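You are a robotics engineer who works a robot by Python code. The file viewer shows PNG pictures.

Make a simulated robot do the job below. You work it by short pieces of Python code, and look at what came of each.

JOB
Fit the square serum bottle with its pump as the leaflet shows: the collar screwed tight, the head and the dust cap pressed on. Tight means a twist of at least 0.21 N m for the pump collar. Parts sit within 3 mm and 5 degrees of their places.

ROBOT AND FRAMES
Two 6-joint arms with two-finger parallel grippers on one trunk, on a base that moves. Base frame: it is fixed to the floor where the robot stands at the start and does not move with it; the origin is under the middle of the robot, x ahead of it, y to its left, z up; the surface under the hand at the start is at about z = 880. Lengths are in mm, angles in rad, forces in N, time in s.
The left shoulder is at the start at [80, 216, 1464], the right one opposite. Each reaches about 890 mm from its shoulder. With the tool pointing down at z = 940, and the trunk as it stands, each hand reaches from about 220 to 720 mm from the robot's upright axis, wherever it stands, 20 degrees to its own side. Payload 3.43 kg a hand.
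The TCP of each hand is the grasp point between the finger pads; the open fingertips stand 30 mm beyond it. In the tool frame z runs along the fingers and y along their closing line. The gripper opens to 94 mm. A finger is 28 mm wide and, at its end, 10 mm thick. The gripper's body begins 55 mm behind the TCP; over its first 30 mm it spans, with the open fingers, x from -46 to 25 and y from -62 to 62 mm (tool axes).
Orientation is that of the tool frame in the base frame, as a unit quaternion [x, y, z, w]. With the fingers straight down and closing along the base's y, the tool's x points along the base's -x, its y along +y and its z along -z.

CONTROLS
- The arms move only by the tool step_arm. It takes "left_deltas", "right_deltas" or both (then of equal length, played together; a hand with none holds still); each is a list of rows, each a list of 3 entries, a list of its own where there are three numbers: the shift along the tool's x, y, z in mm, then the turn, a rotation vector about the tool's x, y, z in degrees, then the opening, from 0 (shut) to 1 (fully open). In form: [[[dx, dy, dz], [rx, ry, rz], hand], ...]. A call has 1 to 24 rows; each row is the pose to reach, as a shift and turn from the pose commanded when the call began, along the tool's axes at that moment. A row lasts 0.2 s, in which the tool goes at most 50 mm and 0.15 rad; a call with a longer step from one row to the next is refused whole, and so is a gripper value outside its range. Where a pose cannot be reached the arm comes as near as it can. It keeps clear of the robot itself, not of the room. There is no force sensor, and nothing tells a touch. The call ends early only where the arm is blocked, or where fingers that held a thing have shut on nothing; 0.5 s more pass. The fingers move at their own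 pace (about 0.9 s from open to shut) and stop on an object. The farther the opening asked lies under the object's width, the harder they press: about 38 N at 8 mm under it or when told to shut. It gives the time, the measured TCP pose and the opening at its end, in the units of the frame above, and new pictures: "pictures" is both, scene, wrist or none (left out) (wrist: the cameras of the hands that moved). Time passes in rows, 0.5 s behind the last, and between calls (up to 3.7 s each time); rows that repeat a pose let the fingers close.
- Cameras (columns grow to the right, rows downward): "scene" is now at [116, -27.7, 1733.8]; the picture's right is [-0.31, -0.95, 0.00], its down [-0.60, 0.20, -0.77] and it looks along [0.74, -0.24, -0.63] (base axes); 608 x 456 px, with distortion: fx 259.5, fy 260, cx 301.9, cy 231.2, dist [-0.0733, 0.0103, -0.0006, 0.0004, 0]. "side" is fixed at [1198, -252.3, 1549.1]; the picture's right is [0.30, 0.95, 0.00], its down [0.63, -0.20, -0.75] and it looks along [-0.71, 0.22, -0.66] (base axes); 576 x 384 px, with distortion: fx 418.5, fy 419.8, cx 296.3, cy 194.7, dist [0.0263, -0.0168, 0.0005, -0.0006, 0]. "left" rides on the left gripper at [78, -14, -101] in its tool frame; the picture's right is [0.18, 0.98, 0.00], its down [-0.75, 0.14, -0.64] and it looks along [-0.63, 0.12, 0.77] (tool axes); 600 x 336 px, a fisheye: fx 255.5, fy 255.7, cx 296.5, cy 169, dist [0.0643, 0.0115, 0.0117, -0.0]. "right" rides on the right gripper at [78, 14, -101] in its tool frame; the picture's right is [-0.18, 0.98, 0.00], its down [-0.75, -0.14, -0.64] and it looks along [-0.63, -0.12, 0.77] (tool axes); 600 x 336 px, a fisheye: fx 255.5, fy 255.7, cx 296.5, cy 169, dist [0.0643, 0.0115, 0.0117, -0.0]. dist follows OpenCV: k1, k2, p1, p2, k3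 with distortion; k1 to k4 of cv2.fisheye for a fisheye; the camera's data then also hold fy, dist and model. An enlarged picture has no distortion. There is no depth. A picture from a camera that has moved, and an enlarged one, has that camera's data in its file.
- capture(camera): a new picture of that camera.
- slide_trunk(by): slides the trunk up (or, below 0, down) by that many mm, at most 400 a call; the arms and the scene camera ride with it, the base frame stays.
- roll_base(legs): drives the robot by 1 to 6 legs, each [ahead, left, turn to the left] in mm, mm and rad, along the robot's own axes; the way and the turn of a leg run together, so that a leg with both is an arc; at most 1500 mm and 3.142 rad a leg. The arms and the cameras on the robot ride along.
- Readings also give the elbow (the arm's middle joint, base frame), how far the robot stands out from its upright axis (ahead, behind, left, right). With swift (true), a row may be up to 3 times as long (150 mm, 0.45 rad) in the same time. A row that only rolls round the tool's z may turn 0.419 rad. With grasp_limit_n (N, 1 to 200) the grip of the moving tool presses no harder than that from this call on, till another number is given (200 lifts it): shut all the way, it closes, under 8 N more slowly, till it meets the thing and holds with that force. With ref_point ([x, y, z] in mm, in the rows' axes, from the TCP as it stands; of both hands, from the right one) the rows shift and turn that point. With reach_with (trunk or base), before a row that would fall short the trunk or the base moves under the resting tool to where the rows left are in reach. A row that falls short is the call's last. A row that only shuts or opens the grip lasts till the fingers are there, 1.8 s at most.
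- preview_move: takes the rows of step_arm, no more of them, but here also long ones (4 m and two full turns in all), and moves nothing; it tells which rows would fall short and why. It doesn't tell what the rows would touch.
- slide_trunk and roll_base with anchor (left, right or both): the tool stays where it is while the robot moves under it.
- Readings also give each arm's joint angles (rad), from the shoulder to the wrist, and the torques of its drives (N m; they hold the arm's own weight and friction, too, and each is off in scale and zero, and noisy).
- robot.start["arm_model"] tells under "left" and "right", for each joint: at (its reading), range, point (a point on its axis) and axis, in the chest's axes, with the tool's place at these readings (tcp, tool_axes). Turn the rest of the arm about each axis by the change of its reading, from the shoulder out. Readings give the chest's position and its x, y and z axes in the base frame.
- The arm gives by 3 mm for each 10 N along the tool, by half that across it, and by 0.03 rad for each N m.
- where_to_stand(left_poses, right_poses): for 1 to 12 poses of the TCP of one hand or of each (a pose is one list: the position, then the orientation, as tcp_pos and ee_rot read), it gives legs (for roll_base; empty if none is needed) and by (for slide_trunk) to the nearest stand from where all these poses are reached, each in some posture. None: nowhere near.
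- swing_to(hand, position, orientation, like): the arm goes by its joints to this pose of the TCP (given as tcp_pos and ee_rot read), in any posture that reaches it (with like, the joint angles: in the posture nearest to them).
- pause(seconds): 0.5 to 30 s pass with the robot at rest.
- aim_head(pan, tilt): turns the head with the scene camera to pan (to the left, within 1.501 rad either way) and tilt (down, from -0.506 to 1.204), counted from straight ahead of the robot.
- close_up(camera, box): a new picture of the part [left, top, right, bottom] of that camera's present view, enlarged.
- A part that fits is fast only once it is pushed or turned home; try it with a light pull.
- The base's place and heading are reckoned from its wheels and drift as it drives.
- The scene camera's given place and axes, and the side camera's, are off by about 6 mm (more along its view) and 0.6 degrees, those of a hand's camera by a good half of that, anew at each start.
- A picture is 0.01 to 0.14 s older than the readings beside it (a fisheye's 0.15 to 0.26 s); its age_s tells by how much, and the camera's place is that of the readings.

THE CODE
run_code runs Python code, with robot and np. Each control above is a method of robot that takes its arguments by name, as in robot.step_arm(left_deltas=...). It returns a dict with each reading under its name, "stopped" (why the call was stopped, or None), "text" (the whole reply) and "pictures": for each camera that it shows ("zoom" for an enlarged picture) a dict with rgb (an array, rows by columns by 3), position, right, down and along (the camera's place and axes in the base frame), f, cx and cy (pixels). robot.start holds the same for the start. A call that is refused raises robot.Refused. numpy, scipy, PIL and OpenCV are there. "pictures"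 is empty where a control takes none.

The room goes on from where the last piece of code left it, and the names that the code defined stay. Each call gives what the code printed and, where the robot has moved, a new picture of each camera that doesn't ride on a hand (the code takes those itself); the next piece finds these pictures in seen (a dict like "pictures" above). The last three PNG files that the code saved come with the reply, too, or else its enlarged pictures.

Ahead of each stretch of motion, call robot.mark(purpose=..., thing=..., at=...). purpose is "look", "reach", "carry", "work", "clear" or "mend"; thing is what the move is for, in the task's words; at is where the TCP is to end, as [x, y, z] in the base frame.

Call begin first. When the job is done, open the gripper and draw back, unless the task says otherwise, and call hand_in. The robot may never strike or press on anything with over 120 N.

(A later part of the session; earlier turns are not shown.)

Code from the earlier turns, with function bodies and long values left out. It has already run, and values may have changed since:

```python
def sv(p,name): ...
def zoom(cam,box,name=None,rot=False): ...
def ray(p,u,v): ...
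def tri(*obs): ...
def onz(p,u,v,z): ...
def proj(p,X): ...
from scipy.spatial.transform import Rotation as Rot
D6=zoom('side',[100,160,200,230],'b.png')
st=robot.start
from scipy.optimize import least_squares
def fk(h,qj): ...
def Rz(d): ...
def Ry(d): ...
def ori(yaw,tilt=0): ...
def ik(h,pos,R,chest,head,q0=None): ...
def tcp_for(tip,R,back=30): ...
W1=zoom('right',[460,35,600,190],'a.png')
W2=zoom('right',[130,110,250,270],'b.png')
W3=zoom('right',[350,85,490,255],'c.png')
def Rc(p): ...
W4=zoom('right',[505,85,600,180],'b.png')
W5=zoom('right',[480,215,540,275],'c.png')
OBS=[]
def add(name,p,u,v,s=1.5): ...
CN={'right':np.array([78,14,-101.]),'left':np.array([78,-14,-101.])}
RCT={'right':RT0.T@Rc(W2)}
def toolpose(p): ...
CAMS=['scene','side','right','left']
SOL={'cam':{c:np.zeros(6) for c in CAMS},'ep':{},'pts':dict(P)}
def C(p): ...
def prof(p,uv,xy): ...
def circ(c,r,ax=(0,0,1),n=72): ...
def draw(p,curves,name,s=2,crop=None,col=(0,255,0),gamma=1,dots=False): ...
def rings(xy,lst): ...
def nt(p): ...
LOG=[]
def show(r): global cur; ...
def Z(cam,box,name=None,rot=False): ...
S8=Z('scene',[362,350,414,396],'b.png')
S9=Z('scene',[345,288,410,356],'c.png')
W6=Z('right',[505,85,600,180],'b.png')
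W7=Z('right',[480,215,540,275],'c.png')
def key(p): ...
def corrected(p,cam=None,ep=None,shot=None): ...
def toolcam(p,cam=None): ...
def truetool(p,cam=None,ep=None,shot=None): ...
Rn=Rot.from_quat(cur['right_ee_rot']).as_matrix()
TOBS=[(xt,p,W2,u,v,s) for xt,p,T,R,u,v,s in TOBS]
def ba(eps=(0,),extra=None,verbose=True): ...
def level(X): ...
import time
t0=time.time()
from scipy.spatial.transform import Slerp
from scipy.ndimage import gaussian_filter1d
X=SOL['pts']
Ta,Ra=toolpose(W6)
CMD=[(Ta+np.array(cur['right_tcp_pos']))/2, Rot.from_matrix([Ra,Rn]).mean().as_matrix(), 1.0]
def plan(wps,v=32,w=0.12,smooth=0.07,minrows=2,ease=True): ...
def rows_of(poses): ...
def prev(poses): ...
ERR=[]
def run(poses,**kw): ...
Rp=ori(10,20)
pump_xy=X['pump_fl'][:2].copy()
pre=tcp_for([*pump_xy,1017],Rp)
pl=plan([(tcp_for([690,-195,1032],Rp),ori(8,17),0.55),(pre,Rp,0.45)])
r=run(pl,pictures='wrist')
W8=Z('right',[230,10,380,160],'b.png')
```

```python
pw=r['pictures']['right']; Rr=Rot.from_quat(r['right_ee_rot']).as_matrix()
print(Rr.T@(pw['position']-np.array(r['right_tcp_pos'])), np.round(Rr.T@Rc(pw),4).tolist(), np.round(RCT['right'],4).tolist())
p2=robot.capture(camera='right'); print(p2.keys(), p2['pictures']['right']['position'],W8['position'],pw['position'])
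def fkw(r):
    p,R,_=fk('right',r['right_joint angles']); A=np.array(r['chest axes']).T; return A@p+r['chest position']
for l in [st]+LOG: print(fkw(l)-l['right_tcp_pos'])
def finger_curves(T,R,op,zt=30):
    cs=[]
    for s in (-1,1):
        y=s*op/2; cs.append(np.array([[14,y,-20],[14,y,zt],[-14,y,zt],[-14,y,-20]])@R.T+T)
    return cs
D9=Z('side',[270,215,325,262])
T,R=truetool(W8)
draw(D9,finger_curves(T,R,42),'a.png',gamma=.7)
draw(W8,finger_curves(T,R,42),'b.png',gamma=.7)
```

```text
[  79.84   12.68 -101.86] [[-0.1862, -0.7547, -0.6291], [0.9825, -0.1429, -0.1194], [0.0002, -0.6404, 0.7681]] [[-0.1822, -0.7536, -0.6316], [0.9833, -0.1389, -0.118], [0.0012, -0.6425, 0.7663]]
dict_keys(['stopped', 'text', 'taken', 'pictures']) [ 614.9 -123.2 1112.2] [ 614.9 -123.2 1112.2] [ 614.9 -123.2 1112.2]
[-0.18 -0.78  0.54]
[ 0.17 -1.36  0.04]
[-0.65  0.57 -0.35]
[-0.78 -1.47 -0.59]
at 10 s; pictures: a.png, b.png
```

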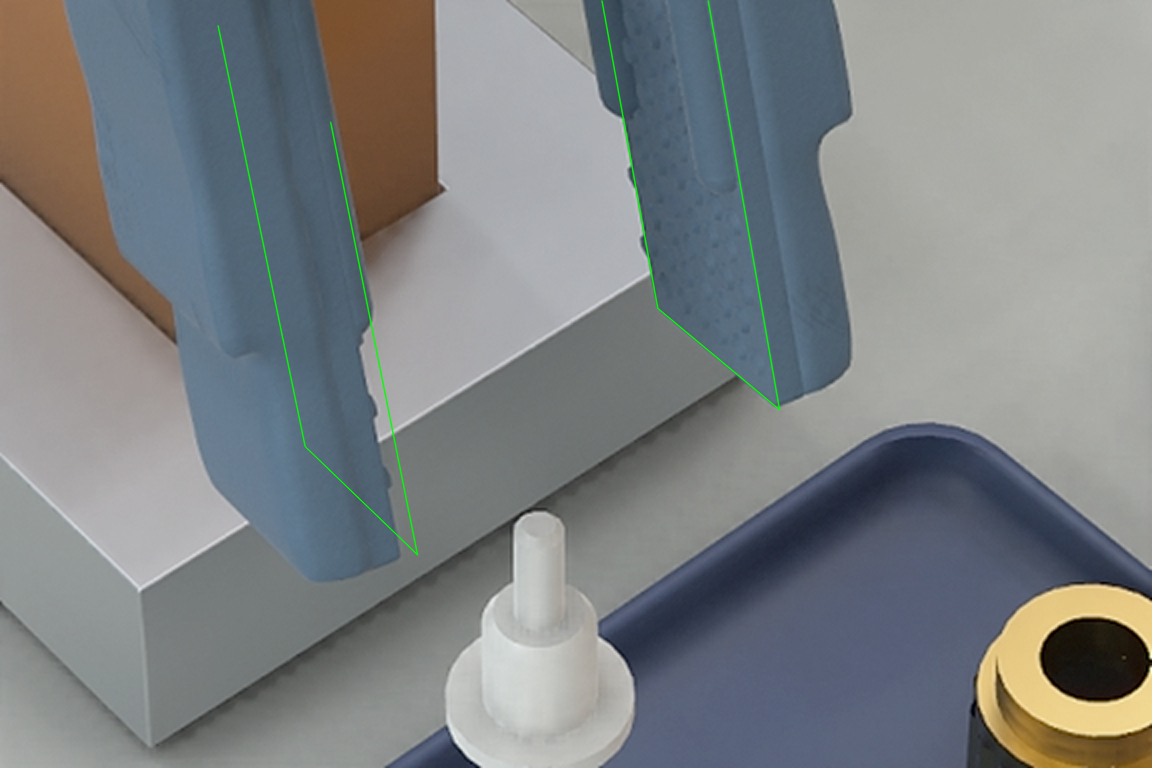

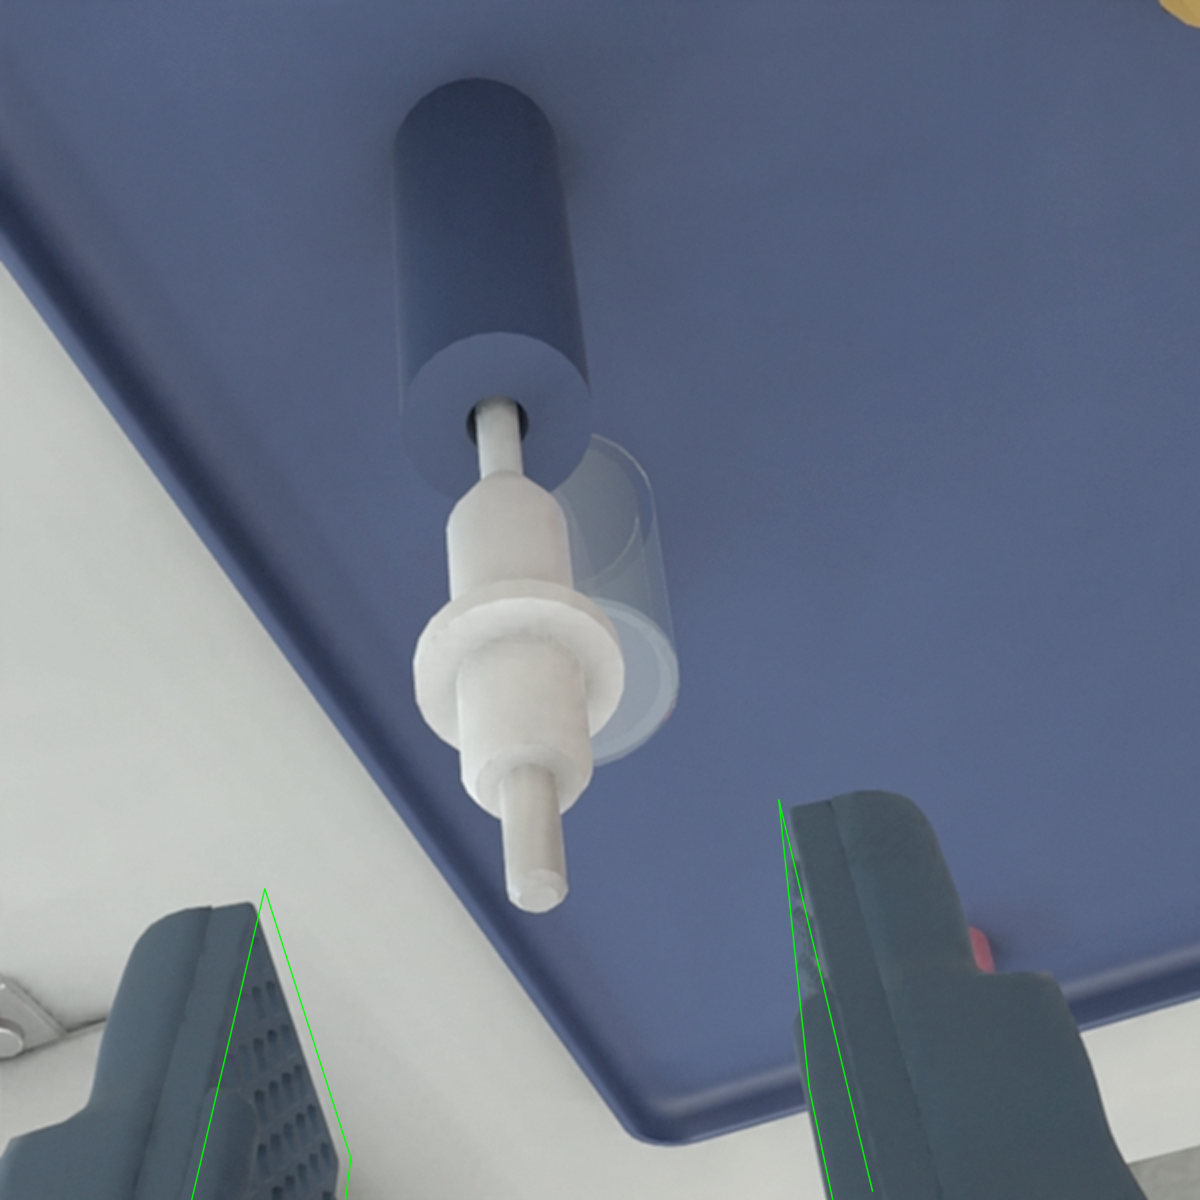

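```python
al=np.array([-0.6304,-0.1184,0.7672]); al/=np.linalg.norm(al); rt=np.cross(al,[0,0,1]); rt/=np.linalg.norm(rt)
RCT['right']=np.array([rt,np.cross(al,rt),al]).T
def fk_avg(r):
    L=[l for l in LOG[1:]]; cp=np.mean([l['chest position'] for l in L],0)
    cp[2]=np.mean([l['chest position'][2] for l in L if abs(l['trunk travel left (down, up)'][1]-r['trunk travel left (down, up)'][1])<.5])
    hd=np.mean([np.arctan2(l['chest axes'][0][1],l['chest axes'][0][0]) for l in L]); A=Rz(np.degrees(hd))
    p,R,_=fk('right',r['right_joint angles']); return A@p+cp,A@R
def fuse(p,r=None,usefk=True):
    r=r or cur
    if 'raw' not in p: p['raw']=toolpose(p)
    Ts=[p['raw'][0],np.array(r['right_tcp_pos'])]; Rs=[p['raw'][1],Rot.from_quat(r['right_ee_rot']).as_matrix()]
    if usefk: a,b=fk_avg(r)
    else:
        a,b,_=fk('right',r['right_joint angles']); a=a+r['chest position']
    Ts+=[a,a]; Rs+=[b,b]
    T=np.mean(Ts,0); R=Rot.from_matrix(Rs).mean().as_matrix(); M=R@RCT['right']
    p.update(position=T+R@CN['right'],right=M[:,0],down=M[:,1],along=M[:,2]); p.pop('R',None)
    return T,R
for p in (W1,W2,W3,W4,W5): fuse(p,st,False)
for p in (W6,W7): print(fuse(p,LOG[1])[0],fk_avg(LOG[1])[0])
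print(fuse(W8)[0],fk_avg(cur)[0],CMD[0])
def Z(cam,box,name=None,rot=False):
    p=zoom(cam,box,name,rot); p['cam']=cam; p['ep']=0 if cam=='side' else 1
    if cam=='right': fuse(p)
    return p
TOBS=[]
for p,uv,xt in [(W2,(423,73),(14,-48.1,29.8)),(W2,(477,192),(-14,-48.1,29.8)),(W3,(131,80),(14,48.1,29.8)),(W3,(127,210),(-14,48.1,29.8))]: TOBS.append((xt,p,W2,*uv,2.5))
TOBS.append(((-14,-48.1,29.8),D6,W2,185,342,2))
for p,uv,xt in [(W8,(126,450.5),(14,-22.1,29.8)),(W8,(169,584),(-14,-22.1,29.8)),(W8,(395,403.5),(14,22.1,29.8)),(D9,(199.5,278),(-14,-22.1,29.8)),(D9,(389,202.5),(-14,22.1,29.8)),(D9,(328,154),(14,22.1,29.8))]: TOBS.append((xt,p,W8,*uv,1.5))
add('pump_top',W8,268.7,445); add('sleeve_top',W8,248,211); add('pump_fl',W8,259.7,340.5)
add('pump_top',D9,269.5,262.5); add('collar_top',D9,543,329.5)
ba(extra=level)
T,R=truetool(W8); print(T-CMD[0],np.degrees(Rot.from_matrix(R@CMD[1].T).as_rotvec()))
```

```text
[ 535.91 -344.67 1000.52] [ 535.96 -344.51 1000.49]
[ 535.91 -344.67 1000.52] [ 535.96 -344.51 1000.49]
[ 724.35 -117.88 1043.56] [ 724.33 -118.27 1043.31] [ 724.93 -118.96 1045.19]
scene [ 0.04 -1.6   3.14] [ 0.11 -0.57 -0.36]
side [ 3.12  1.35 -1.87] [ 0.28 -0.14  0.  ]
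right [-0.7  -2.03  0.32] [-0.43 -0.07  0.11]
left [3.74 1.54 0.98] [-0.05 -0.05 -0.18]
ep 0 [-0.33  0.49] -0.6157692590701744
cap_top [ 786.2  -105.58  919.77] [0.65 0.57 0.74]
collar_top [699.64 -34.54 910.29] [0.59 0.58 0.64]
head_top [891.05 -25.9  899.41] [0.8  0.72 0.79]
neck [ 590.53 -114.18  989.85] [0.46 0.48 0.48]
pump_fl [ 736.03 -116.06  974.5 ] [0.51 0.45 0.49]
pump_top [ 735.95 -116.08 1001.6 ] [0.47 0.44 0.46]
sleeve_top [ 735.68 -116.09  934.13] [0.55 0.47 0.55]
rms 0.593860928456426
[-0.61  0.93 -1.69] [-0.03  0.07 -0.03]
at 10 s; pictures: none, as the robot has not moved
```

```python
def run(poses,**kw):
    r=robot.step_arm(right_deltas=rows_of(poses),**kw); show(r)
    CMD[:]=[np.array(poses[-1][0],float),poses[-1][1],poses[-1][2]]
    a,b=fk_avg(r)
    print('  read-cmd',np.array(r['right_tcp_pos'])-CMD[0],'fk-cmd',a-CMD[0],np.degrees(Rot.from_matrix(b@CMD[1].T).as_rotvec()))
    known=('t:','left_','right_','trunk travel','robot x','stands out','chest','head pan')
    ex=[l for l in r['text'].split('\n') if not l.startswith(known)]
    if ex: print('  ',ex)
    return r
CMD[0]=T.copy()
pump_xy=X['pump_fl'][:2].copy()
g=tcp_for([*pump_xy,978.6],Rp)
r=run(plan([(g,Rp,0.28)],v=12))
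W9=Z('right',[240,70,360,190]); D10=Z('side',[270,232,325,279])
T,R=truetool(W9); print(T-CMD[0])
PUMP=[(2.4,1001.6),(6,986.5),(9.8,974.5),(6,974.5)]
draw(W9,finger_curves(T,R,cur['right_opening']+2.2)+rings(pump_xy,PUMP),'a.png',gamma=.8,s=1.5)
draw(D10,finger_curves(T,R,cur['right_opening']+2.2)+rings(pump_xy,PUMP),'b.png',gamma=.8)
```

```text
t 10.6 stop None tcp [726.2, -117.4, 1006.7] z [ 337.   59. -940.] yaw 10.02 open 28.2
  q [0.586, 0.12, 0.0, 1.717, 0.061, -1.496, -0.176] tau [-0.7, 7.07, 0.22, 4.6, 0.1, 0.33, 0.07] chest [77.6, 11.2, 1506.9]
  read-cmd [ 0.28  0.44 -0.09] fk-cmd [0.31 0.65 0.06] [-0.06  0.14 -0.02]
   ["right joints allow a turn about the tool's z of: [3.142, -2.793]"]
[0.49 0.54 0.33]
at 11 s; pictures: scene, side, a.png, b.png
```

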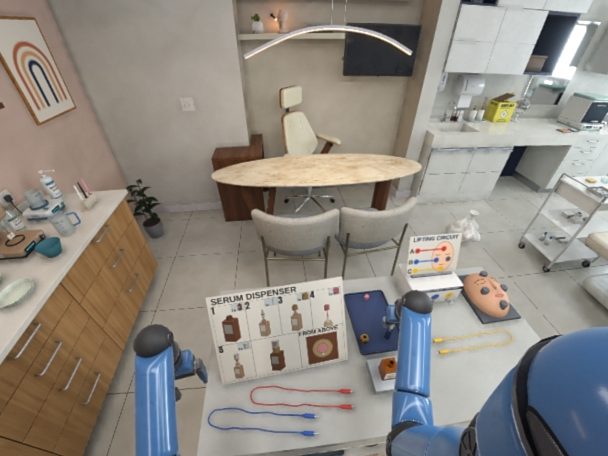

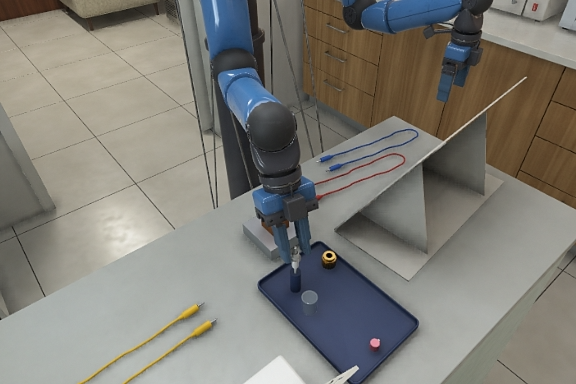

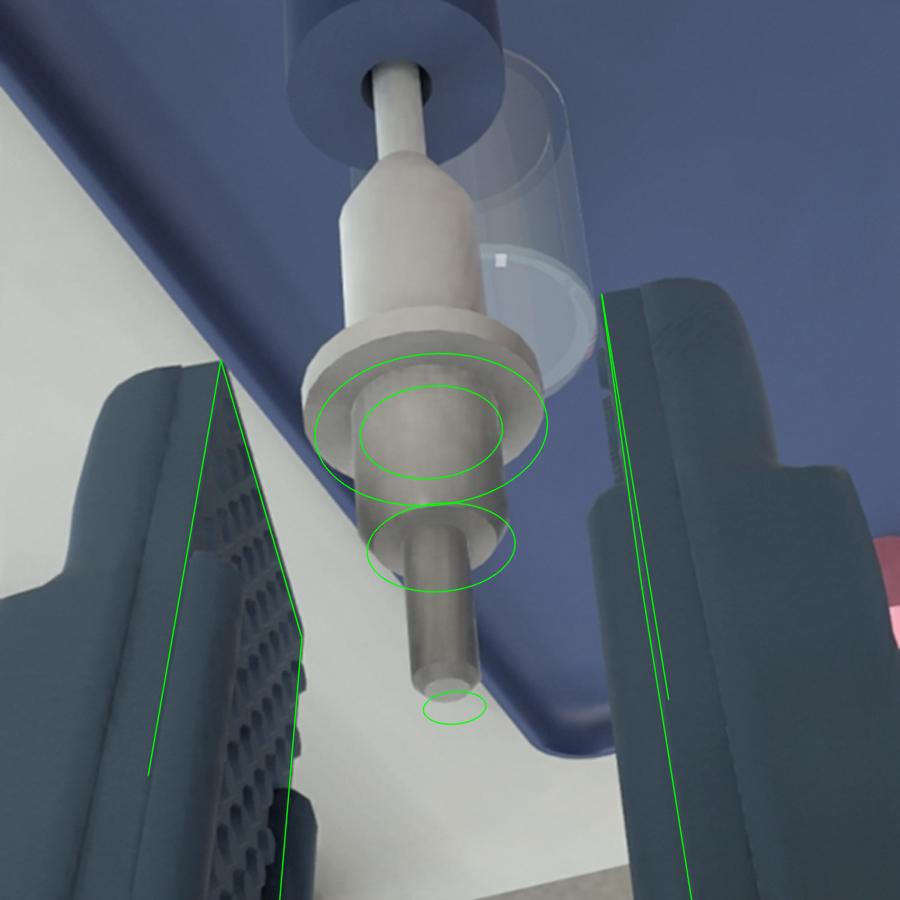

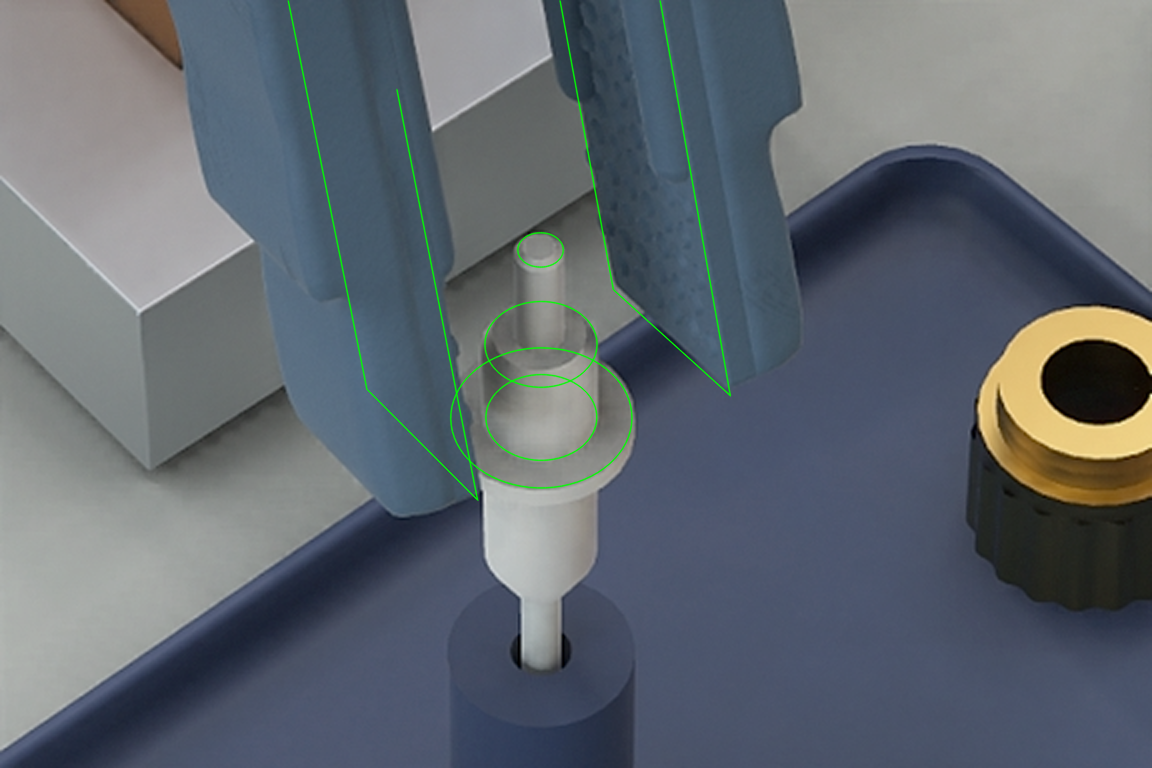

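```python
W10=Z('right',[240,70,360,190]); D11=Z('side',[270,232,325,279])
print(W10['raw'][0]-CMD[0],W9['raw'][0]-CMD[0],W10['age_s'])
T,R=truetool(W10)
draw(W10,finger_curves(T,R,26.3+2.2)+rings(pump_xy,PUMP),'a.png',gamma=.8,s=1.5)
draw(D11,finger_curves(T,R,26.3+2.2)+rings(pump_xy,PUMP),'b.png',gamma=.8)
print([m for m in dir(robot) if not m.startswith('_')])
```

```text
[1.06 0.41 1.29] [1.06 0.41 1.29] 0.193
['Refused', 'start']
at 11 s; pictures: a.png, b.png
```

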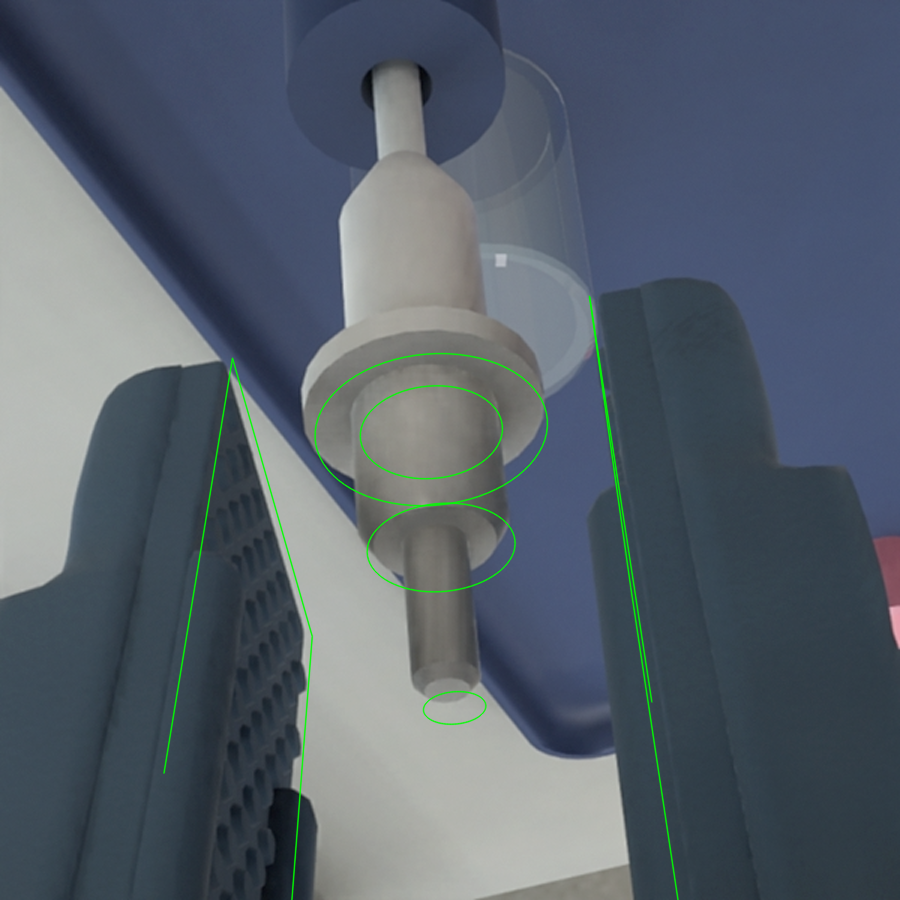

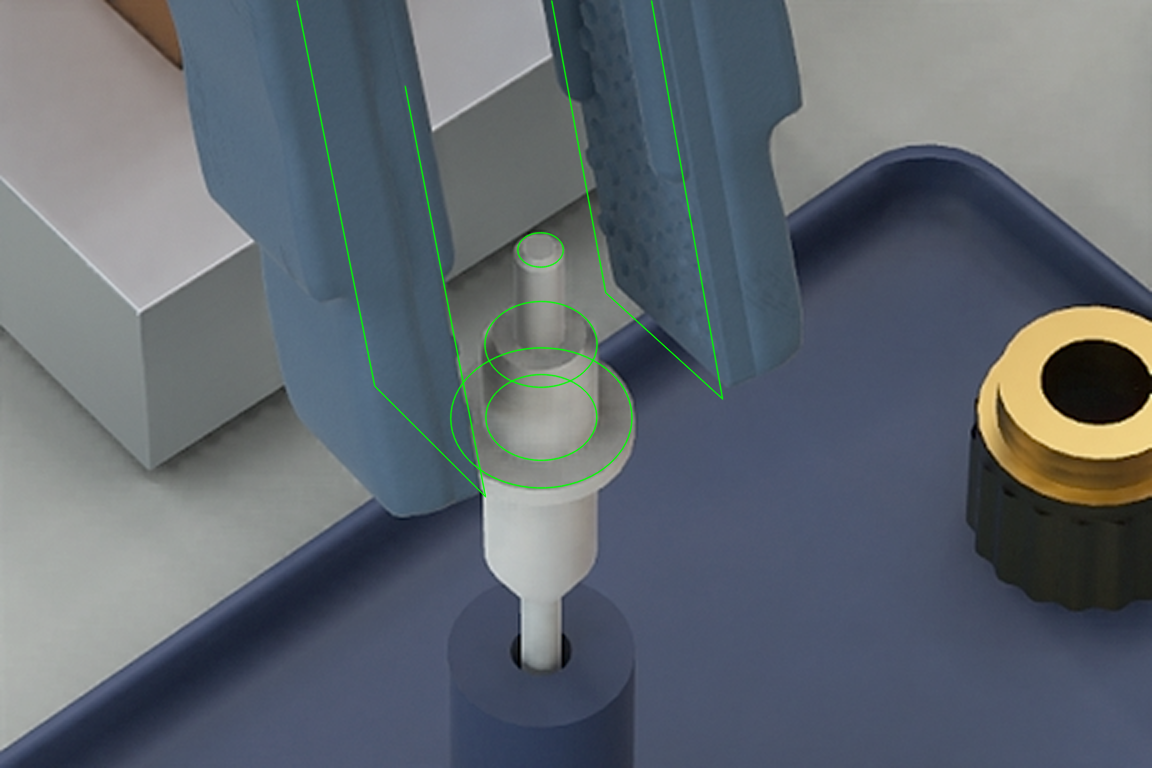

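```python
OBS[:]=[o for o in OBS if o[1] is not W8]
g=CMD[0]+Rp@[0,-0.7,0]
r=run([(g,Rp,0.28),(g,Rp,0.0)],grasp_limit_n=18)
W11=Z('right',[240,70,360,190],'a.png'); D12=Z('side',[270,232,325,279],'b.png')
W12=Z('right',[330,0,450,120],'c.png')
```

```text
t 12.3 stop None tcp [727.4, -117.8, 1007.5] z [ 335.   59. -940.] yaw 10.02 open 11.4
  q [0.588, 0.122, 0.0, 1.717, 0.061, -1.499, -0.178] tau [-0.5, 6.83, 0.05, 4.71, 0.11, 0.34, 0.04] chest [77.6, 11.2, 1506.9]
  read-cmd [1.35 0.73 0.71] fk-cmd [0.83 0.49 0.77] [-0.1   0.19 -0.01]
   ["right joints allow a turn about the tool's z of: [3.142, -2.793]"]
at 12 s; pictures: scene, side, a.png, b.png, c.png
```

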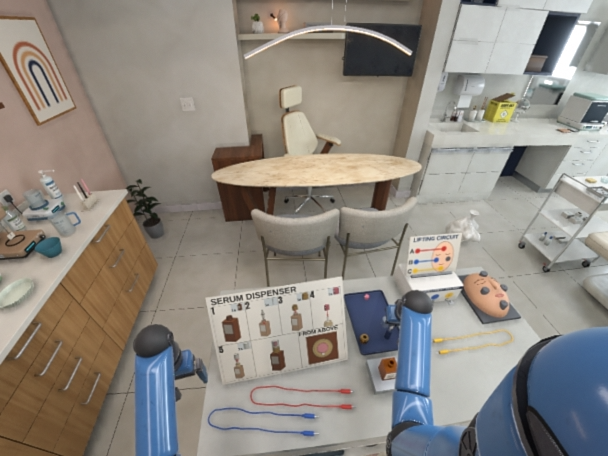

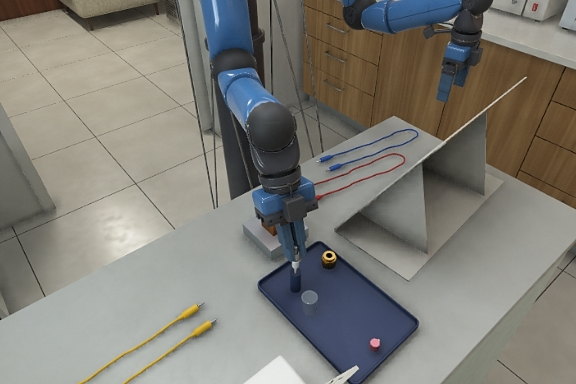

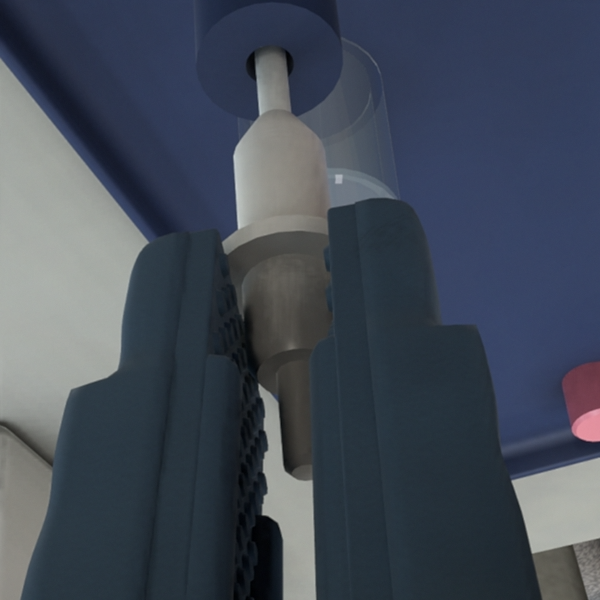

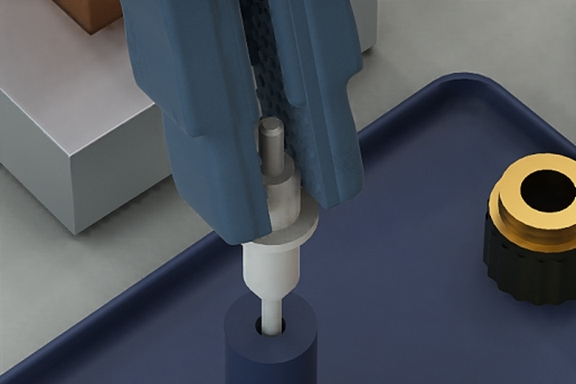

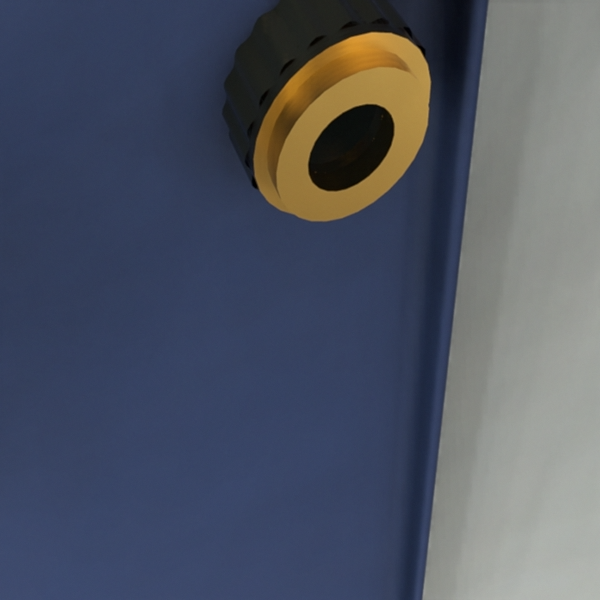

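```python
W13=Z('right',[335,125,385,175],'a.png')
add('collar_top',W12,351,148); add('sleeve_top',W11,270,64.5); add('sleeve_top',D12,270,325.5)
hy=11.4/2+1.1
TOBS[:]=[(o[:5]+(3,) if o[1] is D9 else o) for o in TOBS]
for p,uv,xt in [(W11,(218,229),(14,-hy,29.8)),(W11,(327.5,208),(14,hy,29.8)),(D12,(272.5,232),(-14,-hy,29.8)),(D12,(329,208),(-14,hy,29.8))]: TOBS.append((xt,p,W11,*uv,1.5))
add('pt2',W11,302,472); add('pt2',D12,271,123)
ba(extra=level)
T,R=truetool(W11); print(T-CMD[0])
print(proj(C(W13),X['head_top']))
pump_xy=X['pt2'][:2]
draw(W11,finger_curves(T,R,11.4+2.2)+rings(pump_xy,PUMP),'b.png',gamma=.8,s=1.5)
draw(D12,finger_curves(T,R,11.4+2.2)+rings(pump_xy,PUMP),'c.png',gamma=.8)
```

```text
scene [-0.32 -1.56  2.91] [ 0.13 -0.55 -0.36]
side [ 2.51  1.91 -2.41] [ 0.3  -0.09  0.01]
right [-0.56 -2.13  0.34] [-0.47 -0.13  0.12]
left [3.9  1.56 1.13] [-0.05 -0.05 -0.18]
ep 0 [-0.25  0.3 ] -0.6123393224023281
cap_top [ 786.67 -105.77  919.55] [0.62 0.5  0.71]
collar_top [699.97 -34.68 909.96] [0.53 0.49 0.6 ]
head_top [891.6  -26.12 899.18] [0.75 0.63 0.76]
neck [ 590.82 -114.29  989.65] [0.44 0.44 0.46]
pt2 [ 736.75 -116.36 1002.1 ] [0.47 0.39 0.44]
pump_fl [ 736.51 -116.19  974.33] [0.51 0.42 0.49]
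pump_top [ 736.41 -116.25 1001.47] [0.47 0.39 0.45]
sleeve_top [ 736.22 -116.25  933.84] [0.47 0.39 0.47]
rms 0.5943868069491517
[0.85 0.91 0.92]
[319.31 342.67]
at 12 s; pictures: a.png, b.png, c.png
```

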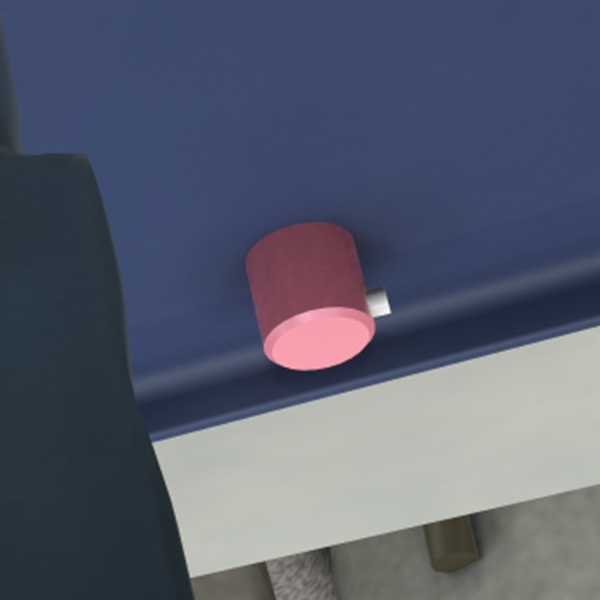

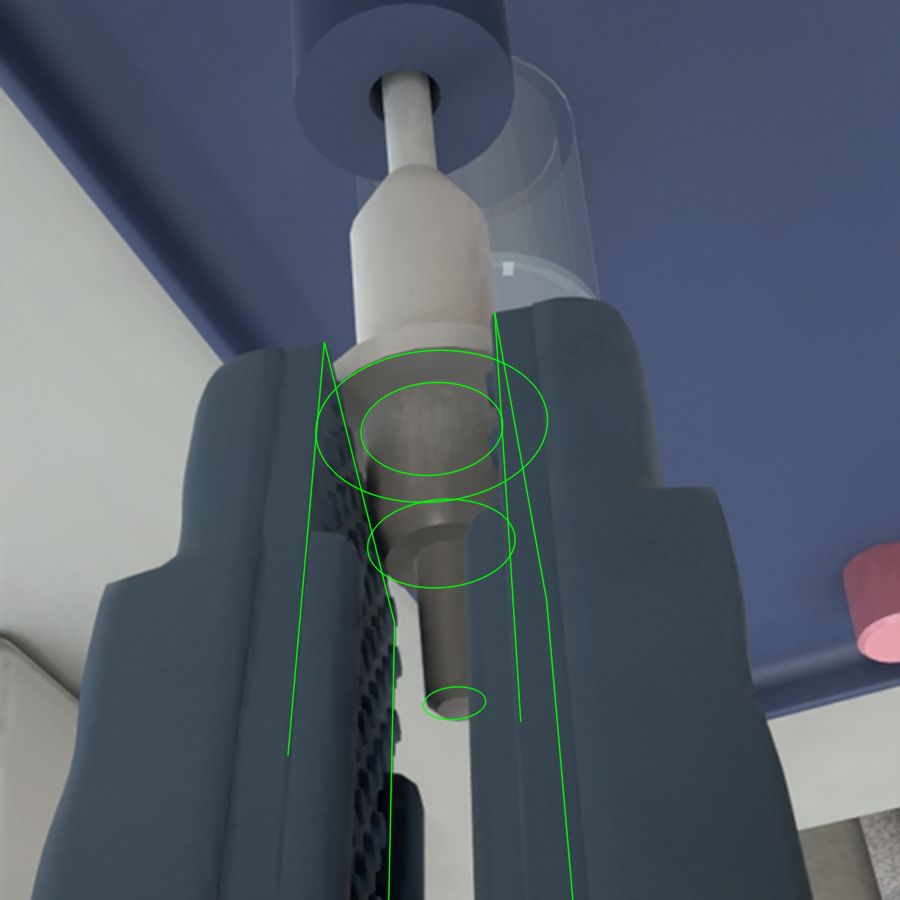

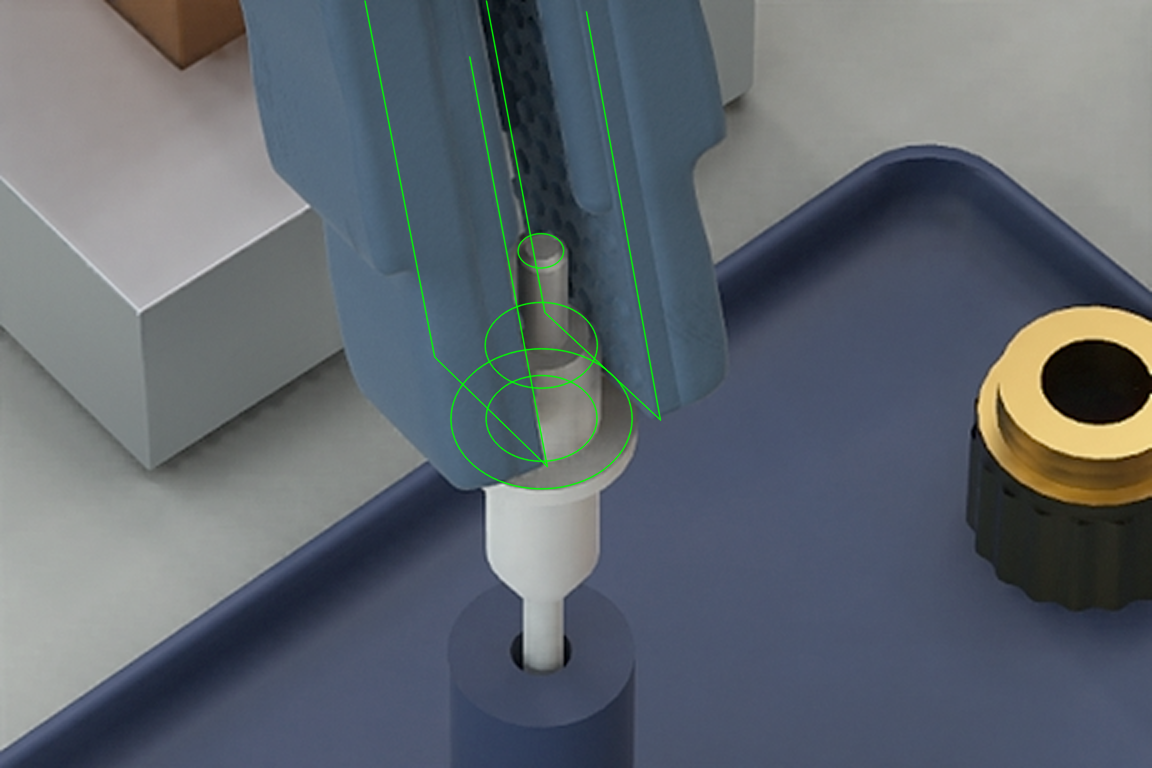

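```python
add('head_top',W13,320,342.5)
CMD[0]=T.copy()
G0=T.copy()
dxy=X['neck'][:2]-np.array([736.6,-116.1])
over=G0+[*dxy,117]
pl=plan([(G0+[0,0,88],Rp,0),(G0+[-65,1,122],Rp,0),(over,Rp,0)],v=24,smooth=.06)
pl.append(pl[-1])
for p,R,o in pl: print(p-G0)
prev(pl)
robot.mark(purpose='carry',thing='pump',at=[float(x) for x in G0+[*dxy,17.5]])
r=run(pl,pictures='wrist'); sv(r['pictures']['right'],'a.png')
W14=Z('right',[225,0,355,130],'b.png'); D13=Z('side',[245,150,305,212],'c.png')
```

```text
[ 0.   -0.    8.65]
[ 0.   -0.   28.12]
[-0.03  0.   51.9 ]
[-1.44  0.02 74.85]
[-11.78   0.18  92.38]
[-31.32   0.48 104.34]
[-52.51   0.8  114.73]
[-74.78   1.09 120.23]
[-98.28   1.34 119.91]
[-122.03    1.57  118.47]
[-139.3     1.75  117.4 ]
[-145.78    1.81  117.  ]
[-145.78    1.81  117.  ]
13 rows: every row is in reach
t 15.1 stop None tcp [581.8, -115.7, 1126.0] z [ 337.   59. -940.] yaw 10.02 open 11.0
  q [0.588, -0.148, 0.0, 2.414, 0.065, -1.923, -0.15] tau [-0.07, 2.72, 0.22, 4.67, 0.25, 0.29, -0.06] chest [77.5, 11.2, 1506.9]
  read-cmd [0.68 0.1  1.29] fk-cmd [ 0.16 -0.75  0.82] [-0.07  0.07 -0.07]
   ["right joints allow a turn about the tool's z of: [3.142, -2.793]"]
at 15 s; pictures: scene, side, a.png, b.png, c.png
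```

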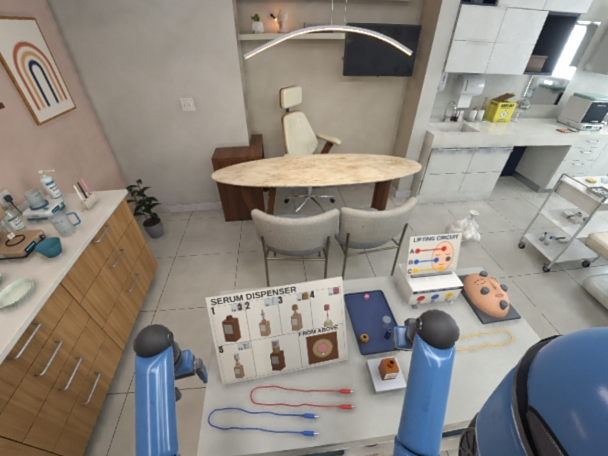

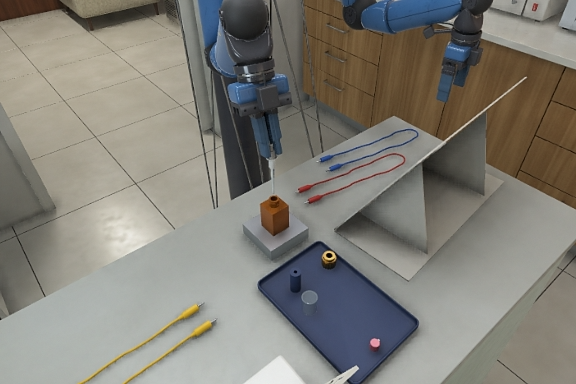

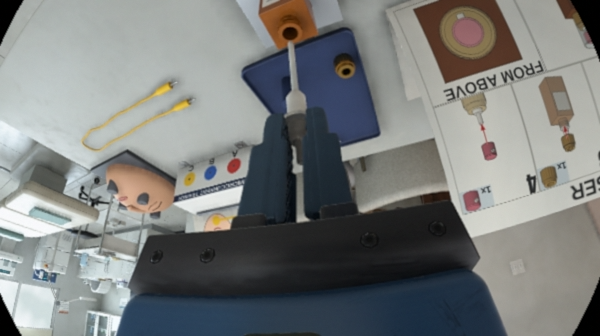

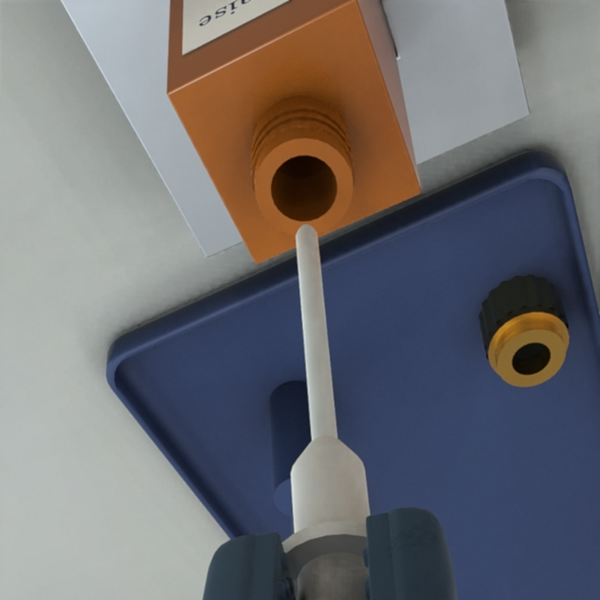

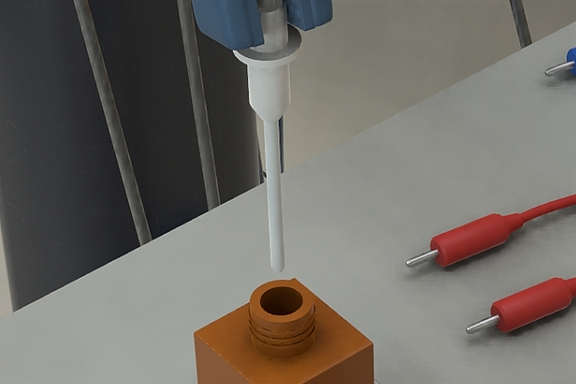

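```python
S10=Z('scene',[378,335,418,378],'a.png')
for n,u,v in [('neck',304,188.5),('bt_right',167.5,94),('bt_back',256,263.5),('bt_left',422,192.5),('hold_back',206,256.5),('hold_left',529,114),('collar_top',531.5,358.5)]: add(n,W14,u,v)
add('neck',D13,281.5,300.5)
hy=11.1/2+1.1
for p,uv,xt in [(D13,(264,44),(-14,-hy,29.8)),(D13,(306,29),(-14,hy,29.8))]: TOBS.append((xt,p,W14,*uv,2))
ba(extra=level)
T,R=truetool(W14); print(T-CMD[0])
tip,e=tri((C(W14),306,231),(C(D13),277.5,266)); print('tip',tip,e,tip-X['neck'])
Tg,Rg=truetool(W11)
def carried(Xw,Tg,Rg,T,R): return (np.array(Xw)-Tg)@Rg@R.T+T
pxy=[736.7,-116.1]
cs=[carried(c,Tg,Rg,T,R) for c in rings(pxy,[(9.8,974.5),(9.8,972),(6,952),(2,945),(2,888)])]+rings(X['neck'],[(6.5,X['neck'][2]),(10,X['neck'][2])])
print(carried([*pxy,952],Tg,Rg,T,R)-X['neck'])
draw(W14,cs,'b.png',s=2,crop=[150,80,450,600]); draw(D13,cs,'c.png',s=3,crop=[180,0,380,384]);
```

```text
scene [-0.78 -0.75  3.16] [ 0.16 -0.53 -0.38]
side [ 3.32  1.25 -1.6 ] [ 0.22 -0.15  0.07]
right [-0.44 -2.39  0.52] [-0.56 -0.18  0.1 ]
left [3.71 1.39 1.59] [-0.06 -0.06 -0.17]
ep 0 [-0.43  0.17] -0.5915177770084603
cap_top [ 786.56 -105.82  919.33] [0.62 0.48 0.67]
collar_top [699.97 -34.72 909.57] [0.53 0.44 0.53]
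head_top [891.45 -26.22 899.01] [0.74 0.57 0.67]
neck [ 590.71 -114.36  989.26] [0.37 0.35 0.39]
pt2 [ 736.6  -116.28 1001.78] [0.46 0.36 0.41]
pump_fl [ 736.41 -116.19  974.07] [0.49 0.39 0.45]
pump_top [ 736.31 -116.2  1001.2 ] [0.45 0.35 0.41]
sleeve_top [ 736.14 -116.26  933.58] [0.47 0.36 0.43]
rms 0.5931634327903934
  big collar_top side [ 2.59 -0.26]
[ 0.3  -0.37  1.39]
tip [ 590.52 -114.89 1004.05] [0.1, 0.1] [-0.19 -0.53 14.79]
[ 0.86 -0.28 81.42]
at 15 s; pictures: a.png, b.png, c.png
```

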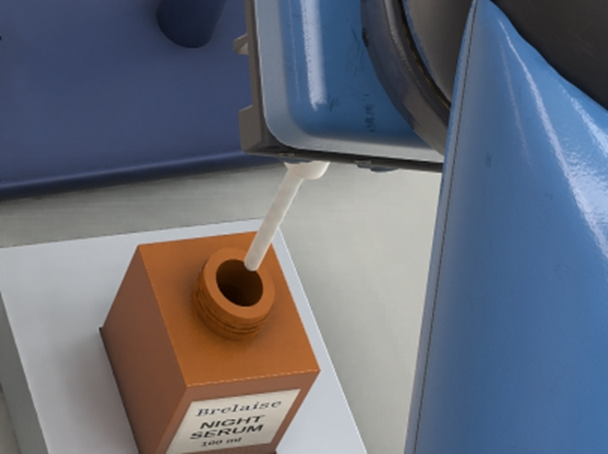

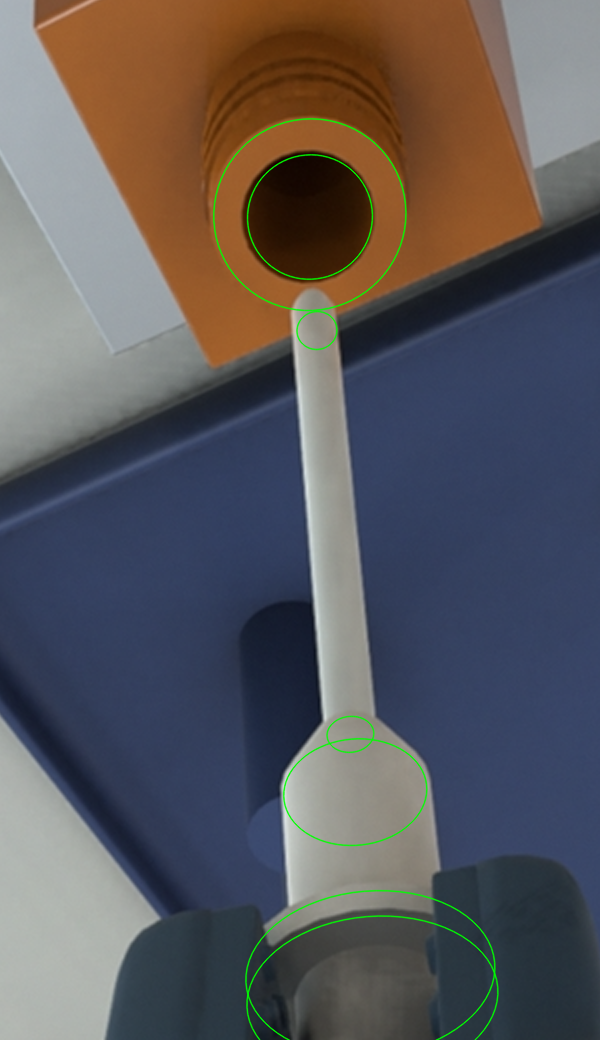

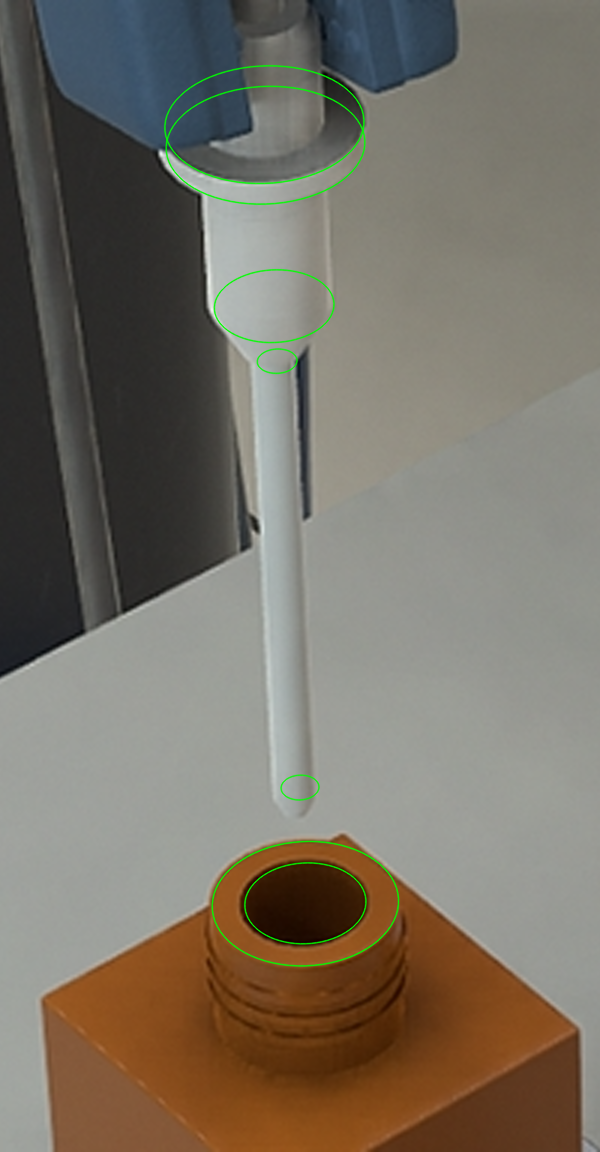

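```python
c0=CMD[0].copy()
pl=[(c0+[-0.3,0.5,-d],Rp,0) for d in (7,22,40,57,69,77,84,91,97,100.5,102,102)]
r=run(pl)
W15=Z('right',[240,70,360,190]); D14=Z('side',[250,180,298,218]); S11=Z('scene',[378,348,408,378],'c.png')
T,R=truetool(W15); print(T-CMD[0])
nz=X['neck'][2]
cs=rings(X['neck'],[(9.9,nz),(9.9,nz+2.4)])
draw(W15,cs,'a.png',s=1.5,dots=True,gamma=.8); draw(D14,cs,'b.png',s=2,dots=True,gamma=.8);
```

```text
t 17.6 stop None tcp [581.0, -115.3, 1024.9] z [ 337.   59. -940.] yaw 10.02 open 11.0
  q [0.585, -0.271, 0.0, 2.176, 0.061, -1.564, -0.169] tau [-0.96, 1.43, 0.2, 4.9, 0.23, 0.35, -0.02] chest [77.2, 11.2, 1506.9]
  read-cmd [0.18 0.   2.19] fk-cmd [ 0.26 -0.25  1.74] [ 0.    0.15 -0.11]
   ["right joints allow a turn about the tool's z of: [3.142, -2.793]"]
[ 0.16 -0.28  1.8 ]
at 18 s; pictures: scene, side, c.png, a.png, b.png
```

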